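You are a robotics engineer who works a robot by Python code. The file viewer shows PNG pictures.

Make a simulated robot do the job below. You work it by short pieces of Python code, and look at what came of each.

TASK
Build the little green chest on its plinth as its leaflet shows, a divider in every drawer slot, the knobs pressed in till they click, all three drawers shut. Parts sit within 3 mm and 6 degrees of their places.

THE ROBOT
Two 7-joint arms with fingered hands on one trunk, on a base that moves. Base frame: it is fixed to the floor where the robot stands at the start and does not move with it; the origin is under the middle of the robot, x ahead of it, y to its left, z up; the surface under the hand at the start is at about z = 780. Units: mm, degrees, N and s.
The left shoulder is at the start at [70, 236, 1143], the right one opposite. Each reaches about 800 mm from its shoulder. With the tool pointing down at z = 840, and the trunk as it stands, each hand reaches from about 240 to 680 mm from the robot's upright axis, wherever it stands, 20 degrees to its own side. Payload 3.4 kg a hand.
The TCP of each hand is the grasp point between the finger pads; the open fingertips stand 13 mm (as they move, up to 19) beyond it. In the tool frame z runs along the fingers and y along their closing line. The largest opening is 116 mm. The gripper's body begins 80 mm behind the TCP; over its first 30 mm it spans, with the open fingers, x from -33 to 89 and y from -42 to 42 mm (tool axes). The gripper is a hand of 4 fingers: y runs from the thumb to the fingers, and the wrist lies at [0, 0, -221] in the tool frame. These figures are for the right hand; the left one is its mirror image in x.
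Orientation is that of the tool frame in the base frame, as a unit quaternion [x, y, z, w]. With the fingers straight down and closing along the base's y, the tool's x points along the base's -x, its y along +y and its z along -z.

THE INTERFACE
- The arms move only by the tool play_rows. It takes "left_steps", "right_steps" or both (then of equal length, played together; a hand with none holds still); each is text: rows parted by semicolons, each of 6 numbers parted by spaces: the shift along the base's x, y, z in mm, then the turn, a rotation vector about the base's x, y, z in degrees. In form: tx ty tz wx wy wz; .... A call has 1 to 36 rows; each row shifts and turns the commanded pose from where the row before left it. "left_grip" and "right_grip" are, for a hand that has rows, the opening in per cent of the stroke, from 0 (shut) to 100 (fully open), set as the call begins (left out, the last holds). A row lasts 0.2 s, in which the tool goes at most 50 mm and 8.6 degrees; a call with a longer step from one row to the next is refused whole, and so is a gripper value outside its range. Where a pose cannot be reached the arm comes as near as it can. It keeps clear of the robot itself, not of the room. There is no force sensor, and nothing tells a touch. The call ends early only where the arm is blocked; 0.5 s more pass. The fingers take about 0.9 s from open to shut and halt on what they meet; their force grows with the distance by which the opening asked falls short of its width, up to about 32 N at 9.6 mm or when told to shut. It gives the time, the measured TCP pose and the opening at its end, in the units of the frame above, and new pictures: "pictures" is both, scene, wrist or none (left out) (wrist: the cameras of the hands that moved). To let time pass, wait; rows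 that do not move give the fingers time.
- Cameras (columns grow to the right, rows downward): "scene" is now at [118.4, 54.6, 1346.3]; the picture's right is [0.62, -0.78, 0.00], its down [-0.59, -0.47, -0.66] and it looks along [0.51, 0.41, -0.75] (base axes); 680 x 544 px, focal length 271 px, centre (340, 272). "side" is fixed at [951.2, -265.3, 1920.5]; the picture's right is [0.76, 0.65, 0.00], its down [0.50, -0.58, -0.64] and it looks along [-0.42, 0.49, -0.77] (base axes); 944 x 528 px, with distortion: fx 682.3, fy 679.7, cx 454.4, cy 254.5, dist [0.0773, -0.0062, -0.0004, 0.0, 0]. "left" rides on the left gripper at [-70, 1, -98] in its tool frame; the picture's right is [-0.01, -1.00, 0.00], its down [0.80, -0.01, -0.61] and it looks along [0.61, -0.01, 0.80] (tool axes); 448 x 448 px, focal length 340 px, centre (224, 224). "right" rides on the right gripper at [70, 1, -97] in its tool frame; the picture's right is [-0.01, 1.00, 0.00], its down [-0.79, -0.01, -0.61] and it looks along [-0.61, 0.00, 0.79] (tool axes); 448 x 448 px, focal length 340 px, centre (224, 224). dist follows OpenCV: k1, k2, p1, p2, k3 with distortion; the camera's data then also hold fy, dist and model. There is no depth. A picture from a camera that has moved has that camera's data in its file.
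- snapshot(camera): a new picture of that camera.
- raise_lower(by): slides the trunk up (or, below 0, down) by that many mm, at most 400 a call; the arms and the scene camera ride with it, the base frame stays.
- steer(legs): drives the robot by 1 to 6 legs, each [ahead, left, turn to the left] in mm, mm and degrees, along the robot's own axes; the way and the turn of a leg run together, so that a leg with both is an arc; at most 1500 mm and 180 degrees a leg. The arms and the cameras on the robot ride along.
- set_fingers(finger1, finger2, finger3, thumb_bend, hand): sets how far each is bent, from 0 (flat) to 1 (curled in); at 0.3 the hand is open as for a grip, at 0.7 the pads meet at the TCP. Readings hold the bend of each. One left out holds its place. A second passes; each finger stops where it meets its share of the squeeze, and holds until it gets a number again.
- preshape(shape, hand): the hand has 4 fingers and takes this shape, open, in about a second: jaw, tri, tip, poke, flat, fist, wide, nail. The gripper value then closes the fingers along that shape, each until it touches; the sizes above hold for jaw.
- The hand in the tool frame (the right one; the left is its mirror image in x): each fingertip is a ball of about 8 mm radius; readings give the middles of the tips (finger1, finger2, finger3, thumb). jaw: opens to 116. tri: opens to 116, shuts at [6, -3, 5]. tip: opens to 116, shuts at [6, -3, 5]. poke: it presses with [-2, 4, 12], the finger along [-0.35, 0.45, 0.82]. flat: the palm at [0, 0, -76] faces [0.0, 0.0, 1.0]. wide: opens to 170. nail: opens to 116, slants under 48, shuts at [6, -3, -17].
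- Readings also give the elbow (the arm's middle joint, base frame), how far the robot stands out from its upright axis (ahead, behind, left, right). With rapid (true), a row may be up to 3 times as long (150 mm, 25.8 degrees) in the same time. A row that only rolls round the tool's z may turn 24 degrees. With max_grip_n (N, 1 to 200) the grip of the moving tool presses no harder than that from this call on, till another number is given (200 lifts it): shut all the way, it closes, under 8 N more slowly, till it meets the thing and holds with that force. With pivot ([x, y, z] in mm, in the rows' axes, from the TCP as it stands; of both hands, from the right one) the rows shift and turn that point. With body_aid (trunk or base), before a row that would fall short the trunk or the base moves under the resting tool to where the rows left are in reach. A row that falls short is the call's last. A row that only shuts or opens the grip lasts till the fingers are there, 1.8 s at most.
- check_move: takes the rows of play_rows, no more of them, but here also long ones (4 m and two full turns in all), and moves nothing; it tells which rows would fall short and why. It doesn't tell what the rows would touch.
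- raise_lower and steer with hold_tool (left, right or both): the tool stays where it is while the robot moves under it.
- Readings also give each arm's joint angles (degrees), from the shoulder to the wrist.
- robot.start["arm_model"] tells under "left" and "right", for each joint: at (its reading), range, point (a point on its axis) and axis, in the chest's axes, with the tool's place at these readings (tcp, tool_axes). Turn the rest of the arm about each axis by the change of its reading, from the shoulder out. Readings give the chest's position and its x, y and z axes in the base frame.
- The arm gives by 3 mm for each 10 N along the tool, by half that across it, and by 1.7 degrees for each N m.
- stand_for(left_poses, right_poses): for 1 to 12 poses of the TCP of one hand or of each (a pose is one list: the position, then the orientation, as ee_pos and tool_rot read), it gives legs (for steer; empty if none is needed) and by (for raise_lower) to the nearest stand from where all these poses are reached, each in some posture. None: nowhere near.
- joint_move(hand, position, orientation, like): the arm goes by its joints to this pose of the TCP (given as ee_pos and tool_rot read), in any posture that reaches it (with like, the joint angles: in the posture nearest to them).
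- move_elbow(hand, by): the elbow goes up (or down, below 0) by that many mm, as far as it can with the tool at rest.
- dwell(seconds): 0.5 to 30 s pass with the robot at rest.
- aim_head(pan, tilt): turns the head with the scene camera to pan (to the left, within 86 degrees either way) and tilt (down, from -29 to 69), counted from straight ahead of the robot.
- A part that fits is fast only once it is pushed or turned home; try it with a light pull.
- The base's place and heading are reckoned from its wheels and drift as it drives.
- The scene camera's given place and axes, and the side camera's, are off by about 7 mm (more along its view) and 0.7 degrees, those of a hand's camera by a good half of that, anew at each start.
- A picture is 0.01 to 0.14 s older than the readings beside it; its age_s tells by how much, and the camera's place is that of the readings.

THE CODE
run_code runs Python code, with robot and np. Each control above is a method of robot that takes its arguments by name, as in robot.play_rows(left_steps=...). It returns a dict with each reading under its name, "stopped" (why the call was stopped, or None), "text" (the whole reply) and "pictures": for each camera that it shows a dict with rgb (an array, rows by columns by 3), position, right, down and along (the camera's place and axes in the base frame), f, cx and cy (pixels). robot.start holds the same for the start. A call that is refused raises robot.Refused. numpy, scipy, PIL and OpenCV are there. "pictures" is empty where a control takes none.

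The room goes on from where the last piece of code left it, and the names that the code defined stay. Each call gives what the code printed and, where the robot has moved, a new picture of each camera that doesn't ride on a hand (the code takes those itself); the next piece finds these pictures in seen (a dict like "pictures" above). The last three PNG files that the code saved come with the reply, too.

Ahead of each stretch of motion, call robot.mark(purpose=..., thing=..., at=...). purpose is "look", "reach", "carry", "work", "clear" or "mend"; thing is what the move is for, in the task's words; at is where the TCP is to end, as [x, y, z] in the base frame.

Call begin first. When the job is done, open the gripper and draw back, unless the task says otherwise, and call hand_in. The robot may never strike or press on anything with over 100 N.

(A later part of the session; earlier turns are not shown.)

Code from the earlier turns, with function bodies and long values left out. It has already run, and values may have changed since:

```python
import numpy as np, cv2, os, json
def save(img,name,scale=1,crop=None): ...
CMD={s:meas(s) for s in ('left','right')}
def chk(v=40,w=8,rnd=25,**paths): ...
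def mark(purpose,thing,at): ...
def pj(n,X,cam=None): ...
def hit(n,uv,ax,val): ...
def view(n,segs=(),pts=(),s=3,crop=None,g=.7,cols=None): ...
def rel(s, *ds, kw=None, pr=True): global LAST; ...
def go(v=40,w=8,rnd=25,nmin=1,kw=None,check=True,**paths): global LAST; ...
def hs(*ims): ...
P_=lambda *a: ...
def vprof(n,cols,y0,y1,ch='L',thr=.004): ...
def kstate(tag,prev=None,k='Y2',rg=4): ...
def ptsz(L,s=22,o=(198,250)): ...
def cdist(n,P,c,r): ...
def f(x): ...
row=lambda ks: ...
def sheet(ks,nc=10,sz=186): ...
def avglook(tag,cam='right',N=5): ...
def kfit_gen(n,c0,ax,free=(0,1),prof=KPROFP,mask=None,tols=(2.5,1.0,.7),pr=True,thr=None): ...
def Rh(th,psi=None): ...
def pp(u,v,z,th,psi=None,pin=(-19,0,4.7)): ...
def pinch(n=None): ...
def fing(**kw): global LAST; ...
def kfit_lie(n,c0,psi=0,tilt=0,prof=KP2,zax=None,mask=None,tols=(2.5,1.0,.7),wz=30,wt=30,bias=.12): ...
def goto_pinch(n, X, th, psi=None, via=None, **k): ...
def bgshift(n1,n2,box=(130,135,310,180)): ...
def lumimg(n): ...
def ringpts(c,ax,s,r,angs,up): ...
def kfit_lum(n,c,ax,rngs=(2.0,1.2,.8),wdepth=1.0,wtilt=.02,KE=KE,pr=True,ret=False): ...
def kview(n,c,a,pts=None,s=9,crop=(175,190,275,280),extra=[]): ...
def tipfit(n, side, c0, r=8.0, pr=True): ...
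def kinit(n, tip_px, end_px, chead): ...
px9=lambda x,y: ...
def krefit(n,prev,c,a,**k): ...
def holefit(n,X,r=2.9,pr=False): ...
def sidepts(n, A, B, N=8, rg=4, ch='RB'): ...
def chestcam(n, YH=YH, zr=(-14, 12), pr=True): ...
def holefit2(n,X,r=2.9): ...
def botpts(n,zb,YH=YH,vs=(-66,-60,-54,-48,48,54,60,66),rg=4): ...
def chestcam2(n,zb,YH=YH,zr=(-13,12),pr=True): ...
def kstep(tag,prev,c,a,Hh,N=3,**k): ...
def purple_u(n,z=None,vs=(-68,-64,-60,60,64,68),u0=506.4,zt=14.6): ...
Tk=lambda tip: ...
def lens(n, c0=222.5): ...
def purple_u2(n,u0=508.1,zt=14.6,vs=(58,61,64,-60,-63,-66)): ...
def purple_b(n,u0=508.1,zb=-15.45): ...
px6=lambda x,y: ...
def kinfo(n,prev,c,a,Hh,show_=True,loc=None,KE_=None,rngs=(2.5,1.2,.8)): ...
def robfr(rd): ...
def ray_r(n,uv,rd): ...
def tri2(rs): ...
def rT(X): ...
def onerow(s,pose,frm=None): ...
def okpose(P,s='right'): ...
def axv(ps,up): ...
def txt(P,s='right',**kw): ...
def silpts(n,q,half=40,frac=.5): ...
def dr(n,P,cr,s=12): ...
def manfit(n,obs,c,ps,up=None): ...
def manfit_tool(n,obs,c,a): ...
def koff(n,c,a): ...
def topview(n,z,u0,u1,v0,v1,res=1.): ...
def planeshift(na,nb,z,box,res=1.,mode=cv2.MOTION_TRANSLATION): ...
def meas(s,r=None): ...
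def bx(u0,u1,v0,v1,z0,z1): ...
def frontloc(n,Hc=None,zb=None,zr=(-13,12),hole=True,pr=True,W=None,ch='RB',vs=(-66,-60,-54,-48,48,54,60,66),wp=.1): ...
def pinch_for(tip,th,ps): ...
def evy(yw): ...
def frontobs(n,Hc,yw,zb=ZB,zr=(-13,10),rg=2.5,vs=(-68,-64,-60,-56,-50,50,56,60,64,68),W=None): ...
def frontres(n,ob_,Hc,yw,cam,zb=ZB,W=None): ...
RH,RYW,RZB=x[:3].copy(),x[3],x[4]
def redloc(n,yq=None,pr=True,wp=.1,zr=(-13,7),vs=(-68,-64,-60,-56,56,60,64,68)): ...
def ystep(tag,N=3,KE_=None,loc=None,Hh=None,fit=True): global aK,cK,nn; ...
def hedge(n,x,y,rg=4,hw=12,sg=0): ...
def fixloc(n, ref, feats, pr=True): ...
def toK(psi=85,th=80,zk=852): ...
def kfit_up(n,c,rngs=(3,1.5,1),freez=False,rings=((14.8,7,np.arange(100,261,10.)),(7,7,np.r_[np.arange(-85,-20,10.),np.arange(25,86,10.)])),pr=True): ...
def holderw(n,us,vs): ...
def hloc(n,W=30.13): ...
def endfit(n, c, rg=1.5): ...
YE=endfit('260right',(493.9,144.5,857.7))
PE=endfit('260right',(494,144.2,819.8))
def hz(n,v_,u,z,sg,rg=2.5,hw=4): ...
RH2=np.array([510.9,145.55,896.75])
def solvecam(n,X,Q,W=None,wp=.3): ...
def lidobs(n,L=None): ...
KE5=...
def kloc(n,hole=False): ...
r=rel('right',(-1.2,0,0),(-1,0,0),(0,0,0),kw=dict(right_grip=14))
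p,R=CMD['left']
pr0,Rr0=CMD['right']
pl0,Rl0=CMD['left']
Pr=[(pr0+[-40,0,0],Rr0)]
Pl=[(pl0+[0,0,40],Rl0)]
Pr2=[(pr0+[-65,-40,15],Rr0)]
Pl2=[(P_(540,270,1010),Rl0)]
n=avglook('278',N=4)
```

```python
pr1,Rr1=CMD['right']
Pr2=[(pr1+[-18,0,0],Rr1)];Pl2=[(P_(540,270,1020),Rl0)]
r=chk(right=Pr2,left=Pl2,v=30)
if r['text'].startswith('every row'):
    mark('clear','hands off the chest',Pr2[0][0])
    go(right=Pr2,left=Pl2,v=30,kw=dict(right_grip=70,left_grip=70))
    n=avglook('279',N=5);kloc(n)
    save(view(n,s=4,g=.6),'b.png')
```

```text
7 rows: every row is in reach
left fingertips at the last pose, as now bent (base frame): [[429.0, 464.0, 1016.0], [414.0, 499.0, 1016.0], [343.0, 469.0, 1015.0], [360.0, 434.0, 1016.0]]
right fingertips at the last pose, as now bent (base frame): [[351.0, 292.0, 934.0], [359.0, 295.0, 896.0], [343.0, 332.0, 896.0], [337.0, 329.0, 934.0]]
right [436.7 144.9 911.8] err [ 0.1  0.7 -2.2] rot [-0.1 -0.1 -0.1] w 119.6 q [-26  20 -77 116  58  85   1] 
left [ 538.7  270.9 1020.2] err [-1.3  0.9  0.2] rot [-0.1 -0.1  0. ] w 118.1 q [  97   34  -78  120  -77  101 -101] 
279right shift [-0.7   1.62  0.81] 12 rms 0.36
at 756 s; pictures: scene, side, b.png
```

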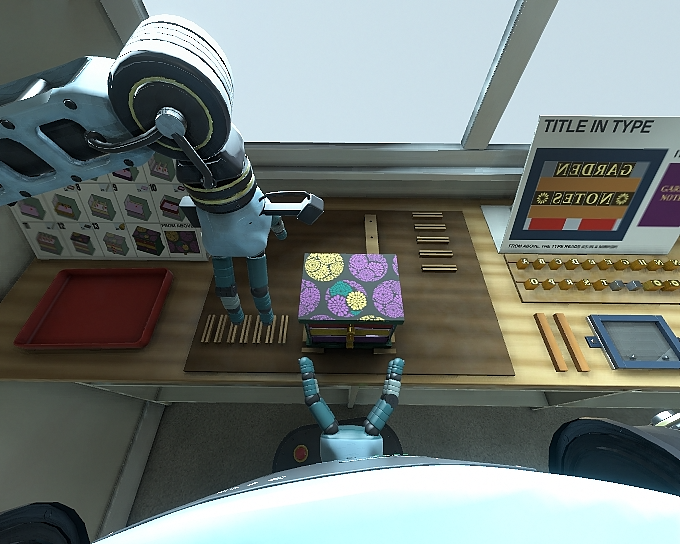

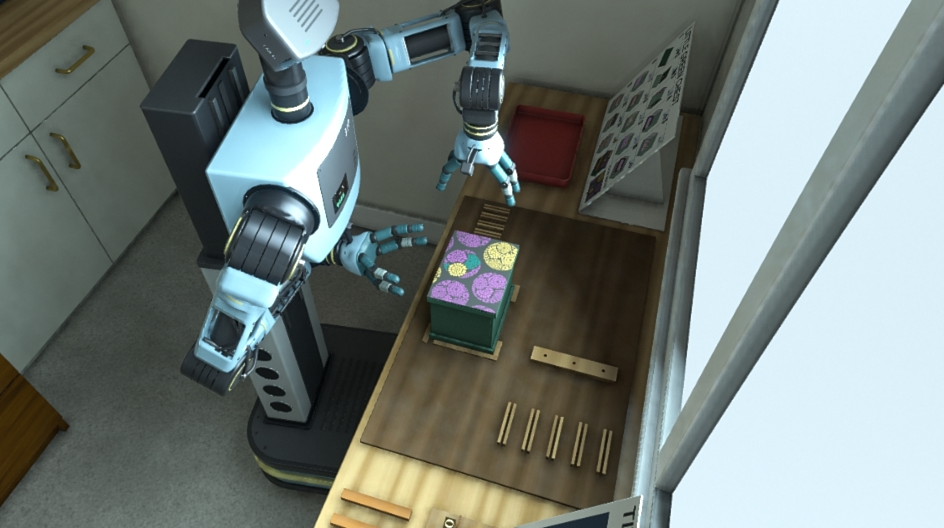

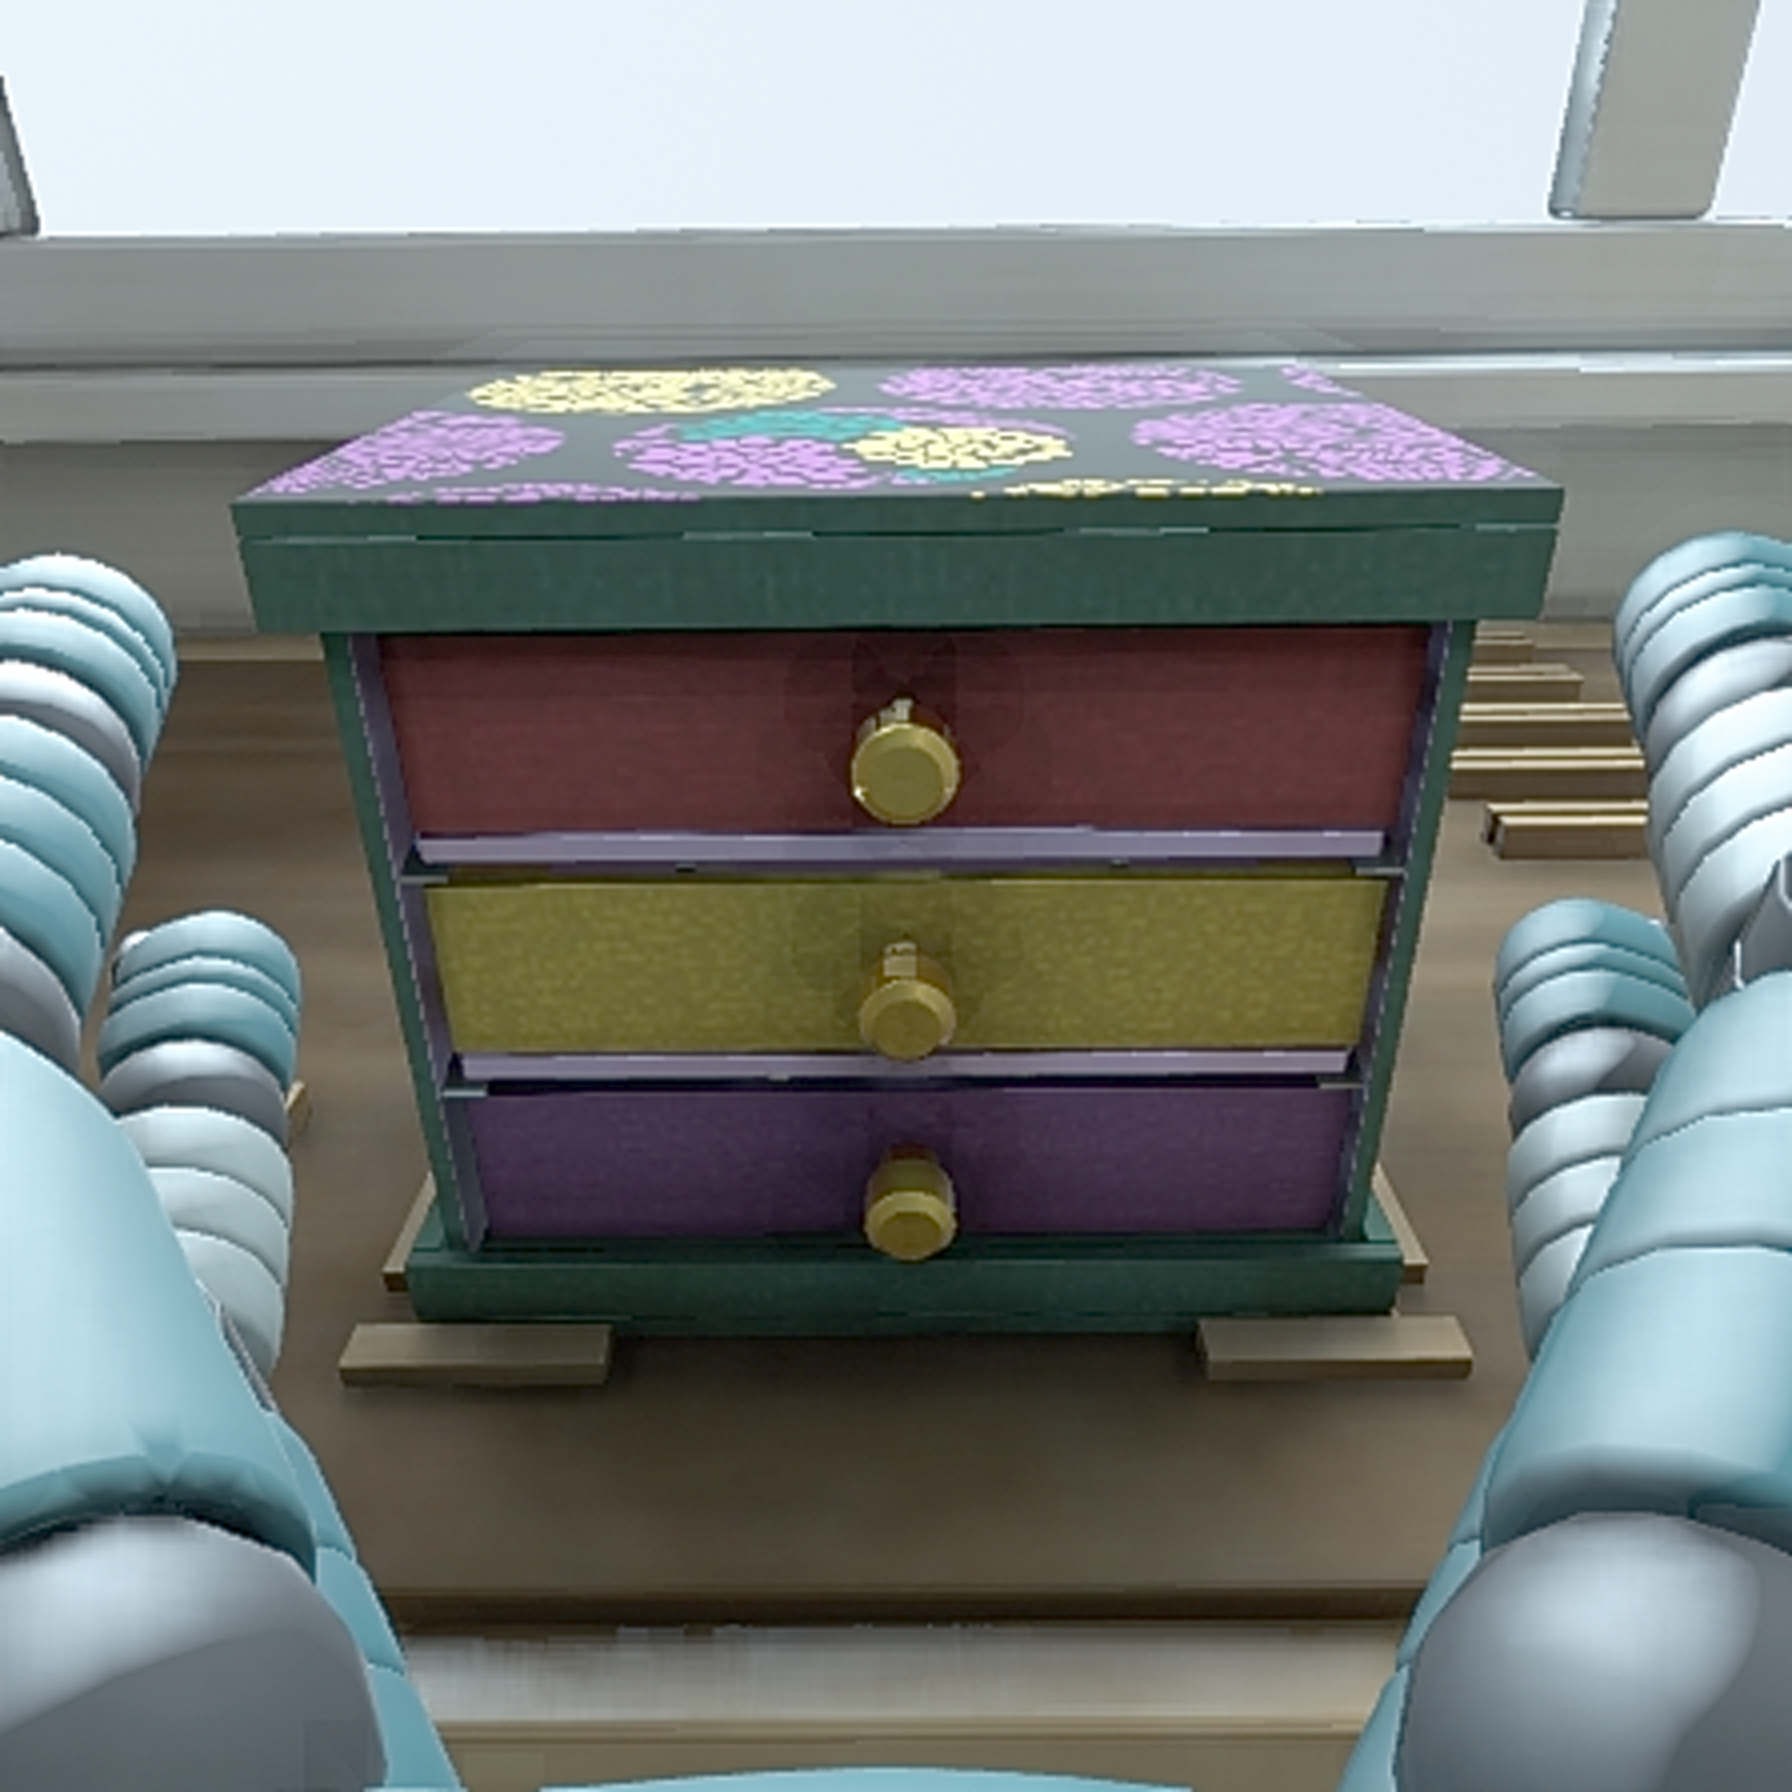

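```python
n='279right'
for nm,c in (('red',P_(494,145.4,896.7)),('yellow',YE),('purple',PE)):
    print(nm,[endfit(m,c).round(2) for m in ('278right','279right')])
# corner points picked in the 4x picture
q=lambda x,y:np.array([(x+.5)/4-.5,(y+.5)/4-.5])
for nm,(x,y),u in (('lid top L',(232,505),503.3),('lid top R',(1564,487),503.3),('lid bot L',(259,632),503.3),('lid bot R',(1541,618),503.3),
                   ('red bot L',(420,833),510.9),('red bot R',(1390,822),510.9),('yel top L',(428,886),510.9),('yel top R',(1386,878),510.9),('yel bot L',(456,1052),510.9),('yel bot R',(1354,1043),510.9),
                   ('pur top L',(468,1094),510.9),('pur top R',(1350,1088),510.9),('pur bot L',(492,1236),510.9),('pur bot R',(1328,1233),510.9),
                   ('plinth L',(408,1266),503.3),('plinth R',(1402,1261),503.3),('shelf2 L',(420,862),508),('shelf2 R',(1382,852),508),('shelf1 L',(465,1078),508),('shelf1 R',(1343,1069),508)):
    print(nm,hit(n,q(x,y),'u',u).round(1))
s=avglook('279',cam='scene',N=5);d=avglook('279',cam='side',N=5);l=avglook('279',cam='left',N=4)
save(hs(view(s,s=5,crop=(10,170,230,270),g=.7),view(s,s=5,crop=(280,235,420,370),g=.7)),'b.png')
save(hs(view(d,s=6,crop=(400,200,560,380),g=.7),view(l,s=2,g=.7)),'c.png')
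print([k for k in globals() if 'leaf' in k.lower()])
import os;print([f for f in os.listdir('.') if f.endswith('.png')][:60])
```

```text
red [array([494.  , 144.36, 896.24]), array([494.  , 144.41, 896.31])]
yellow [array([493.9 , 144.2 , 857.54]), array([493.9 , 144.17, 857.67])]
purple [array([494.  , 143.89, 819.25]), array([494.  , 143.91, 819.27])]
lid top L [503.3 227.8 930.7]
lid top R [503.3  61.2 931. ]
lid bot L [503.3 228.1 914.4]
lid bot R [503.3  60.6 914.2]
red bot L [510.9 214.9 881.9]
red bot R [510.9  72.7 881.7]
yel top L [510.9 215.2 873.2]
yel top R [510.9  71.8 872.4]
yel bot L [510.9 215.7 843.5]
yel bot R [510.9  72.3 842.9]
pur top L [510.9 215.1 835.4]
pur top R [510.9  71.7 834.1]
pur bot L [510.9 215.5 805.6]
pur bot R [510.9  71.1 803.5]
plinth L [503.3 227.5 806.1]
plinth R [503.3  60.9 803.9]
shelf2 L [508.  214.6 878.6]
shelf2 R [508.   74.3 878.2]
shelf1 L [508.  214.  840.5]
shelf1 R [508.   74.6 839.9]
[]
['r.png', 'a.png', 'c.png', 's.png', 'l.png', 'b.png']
at 756 s; pictures: b.png, c.png
```

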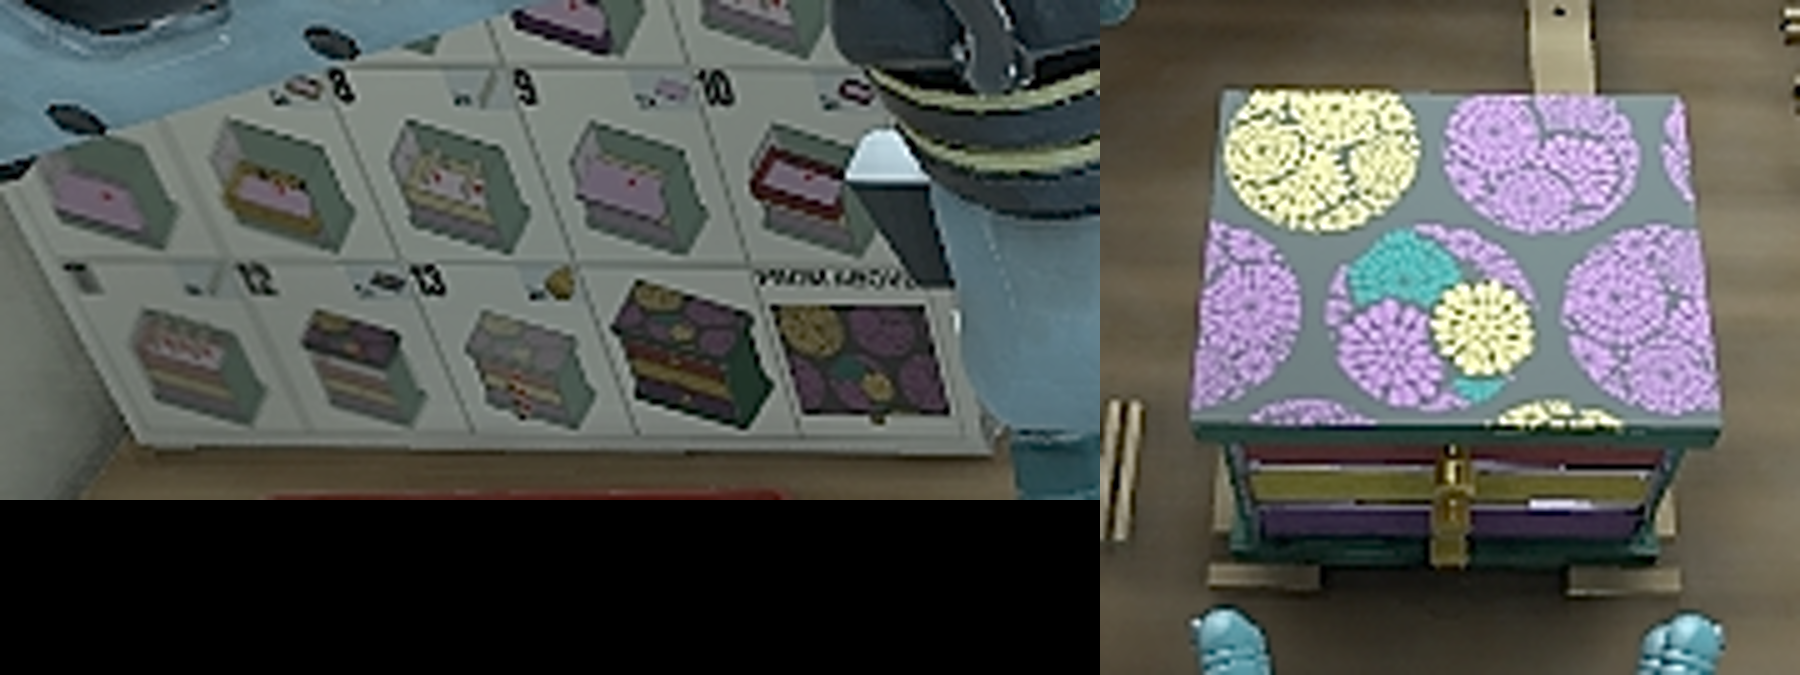

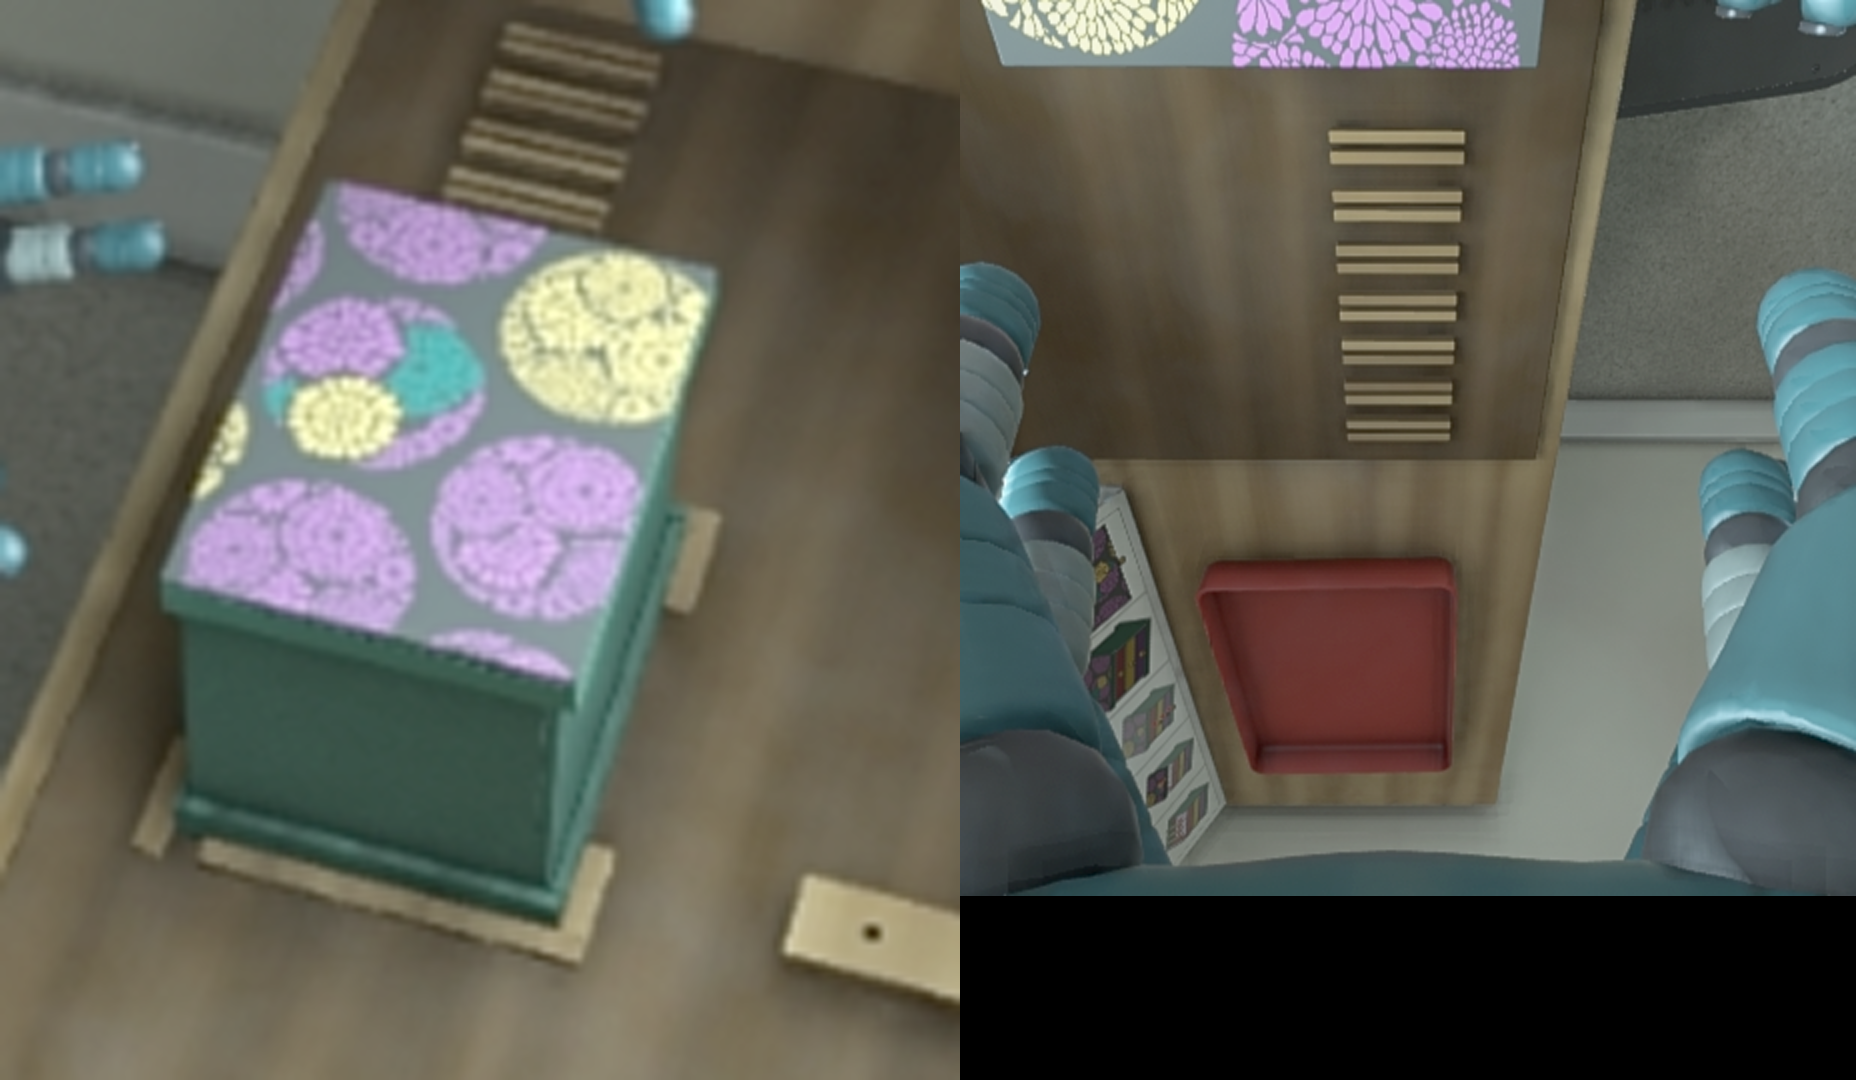

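```python
a0_=robot.start['pictures']['side']['rgb'];a1_=robot.snapshot(camera='side')['pictures']['side']['rgb']
save(np.vstack([np.hstack([a0_,a1_]),np.hstack([np.clip(np.abs(a0_.astype(int)-a1_.astype(int))*3,0,255).astype(np.uint8),np.zeros_like(a0_)])]),'b.png')
```

```text
at 756 s; pictures: b.png
```

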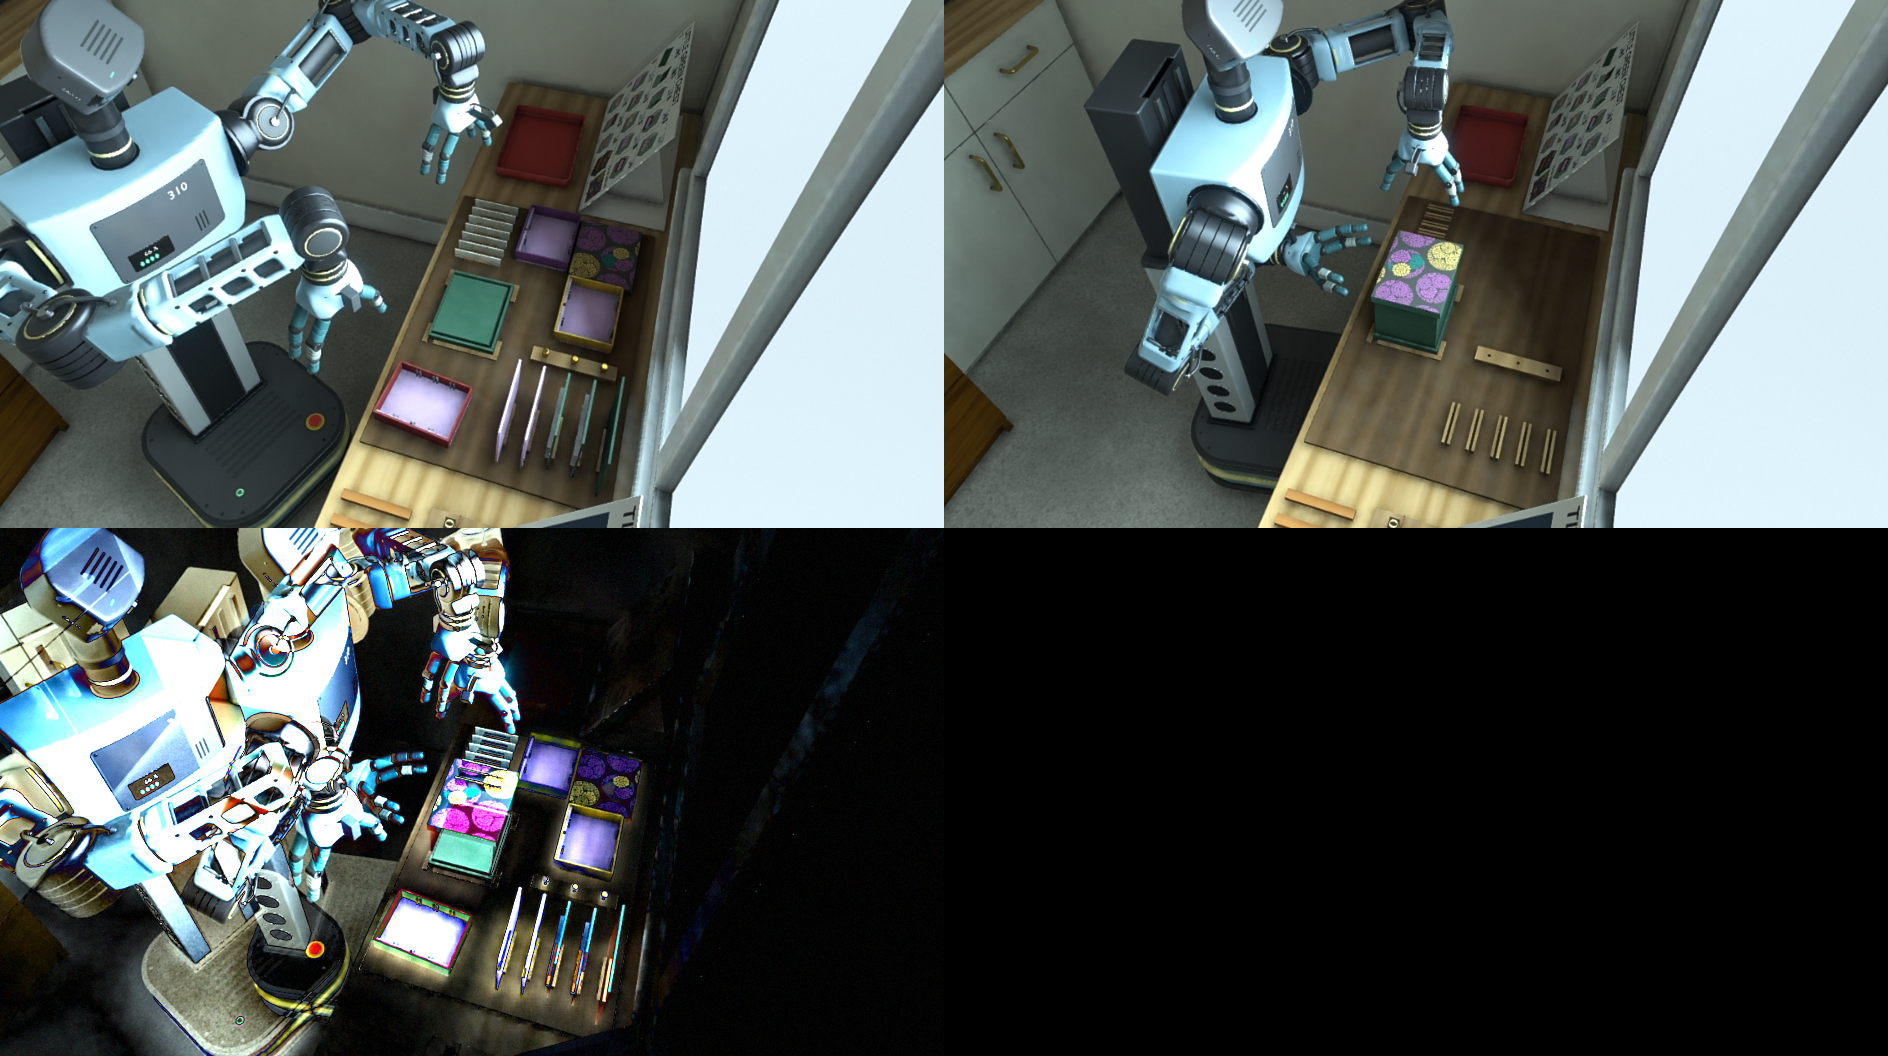

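Request:
hand_in()

```text
Handed in.
```

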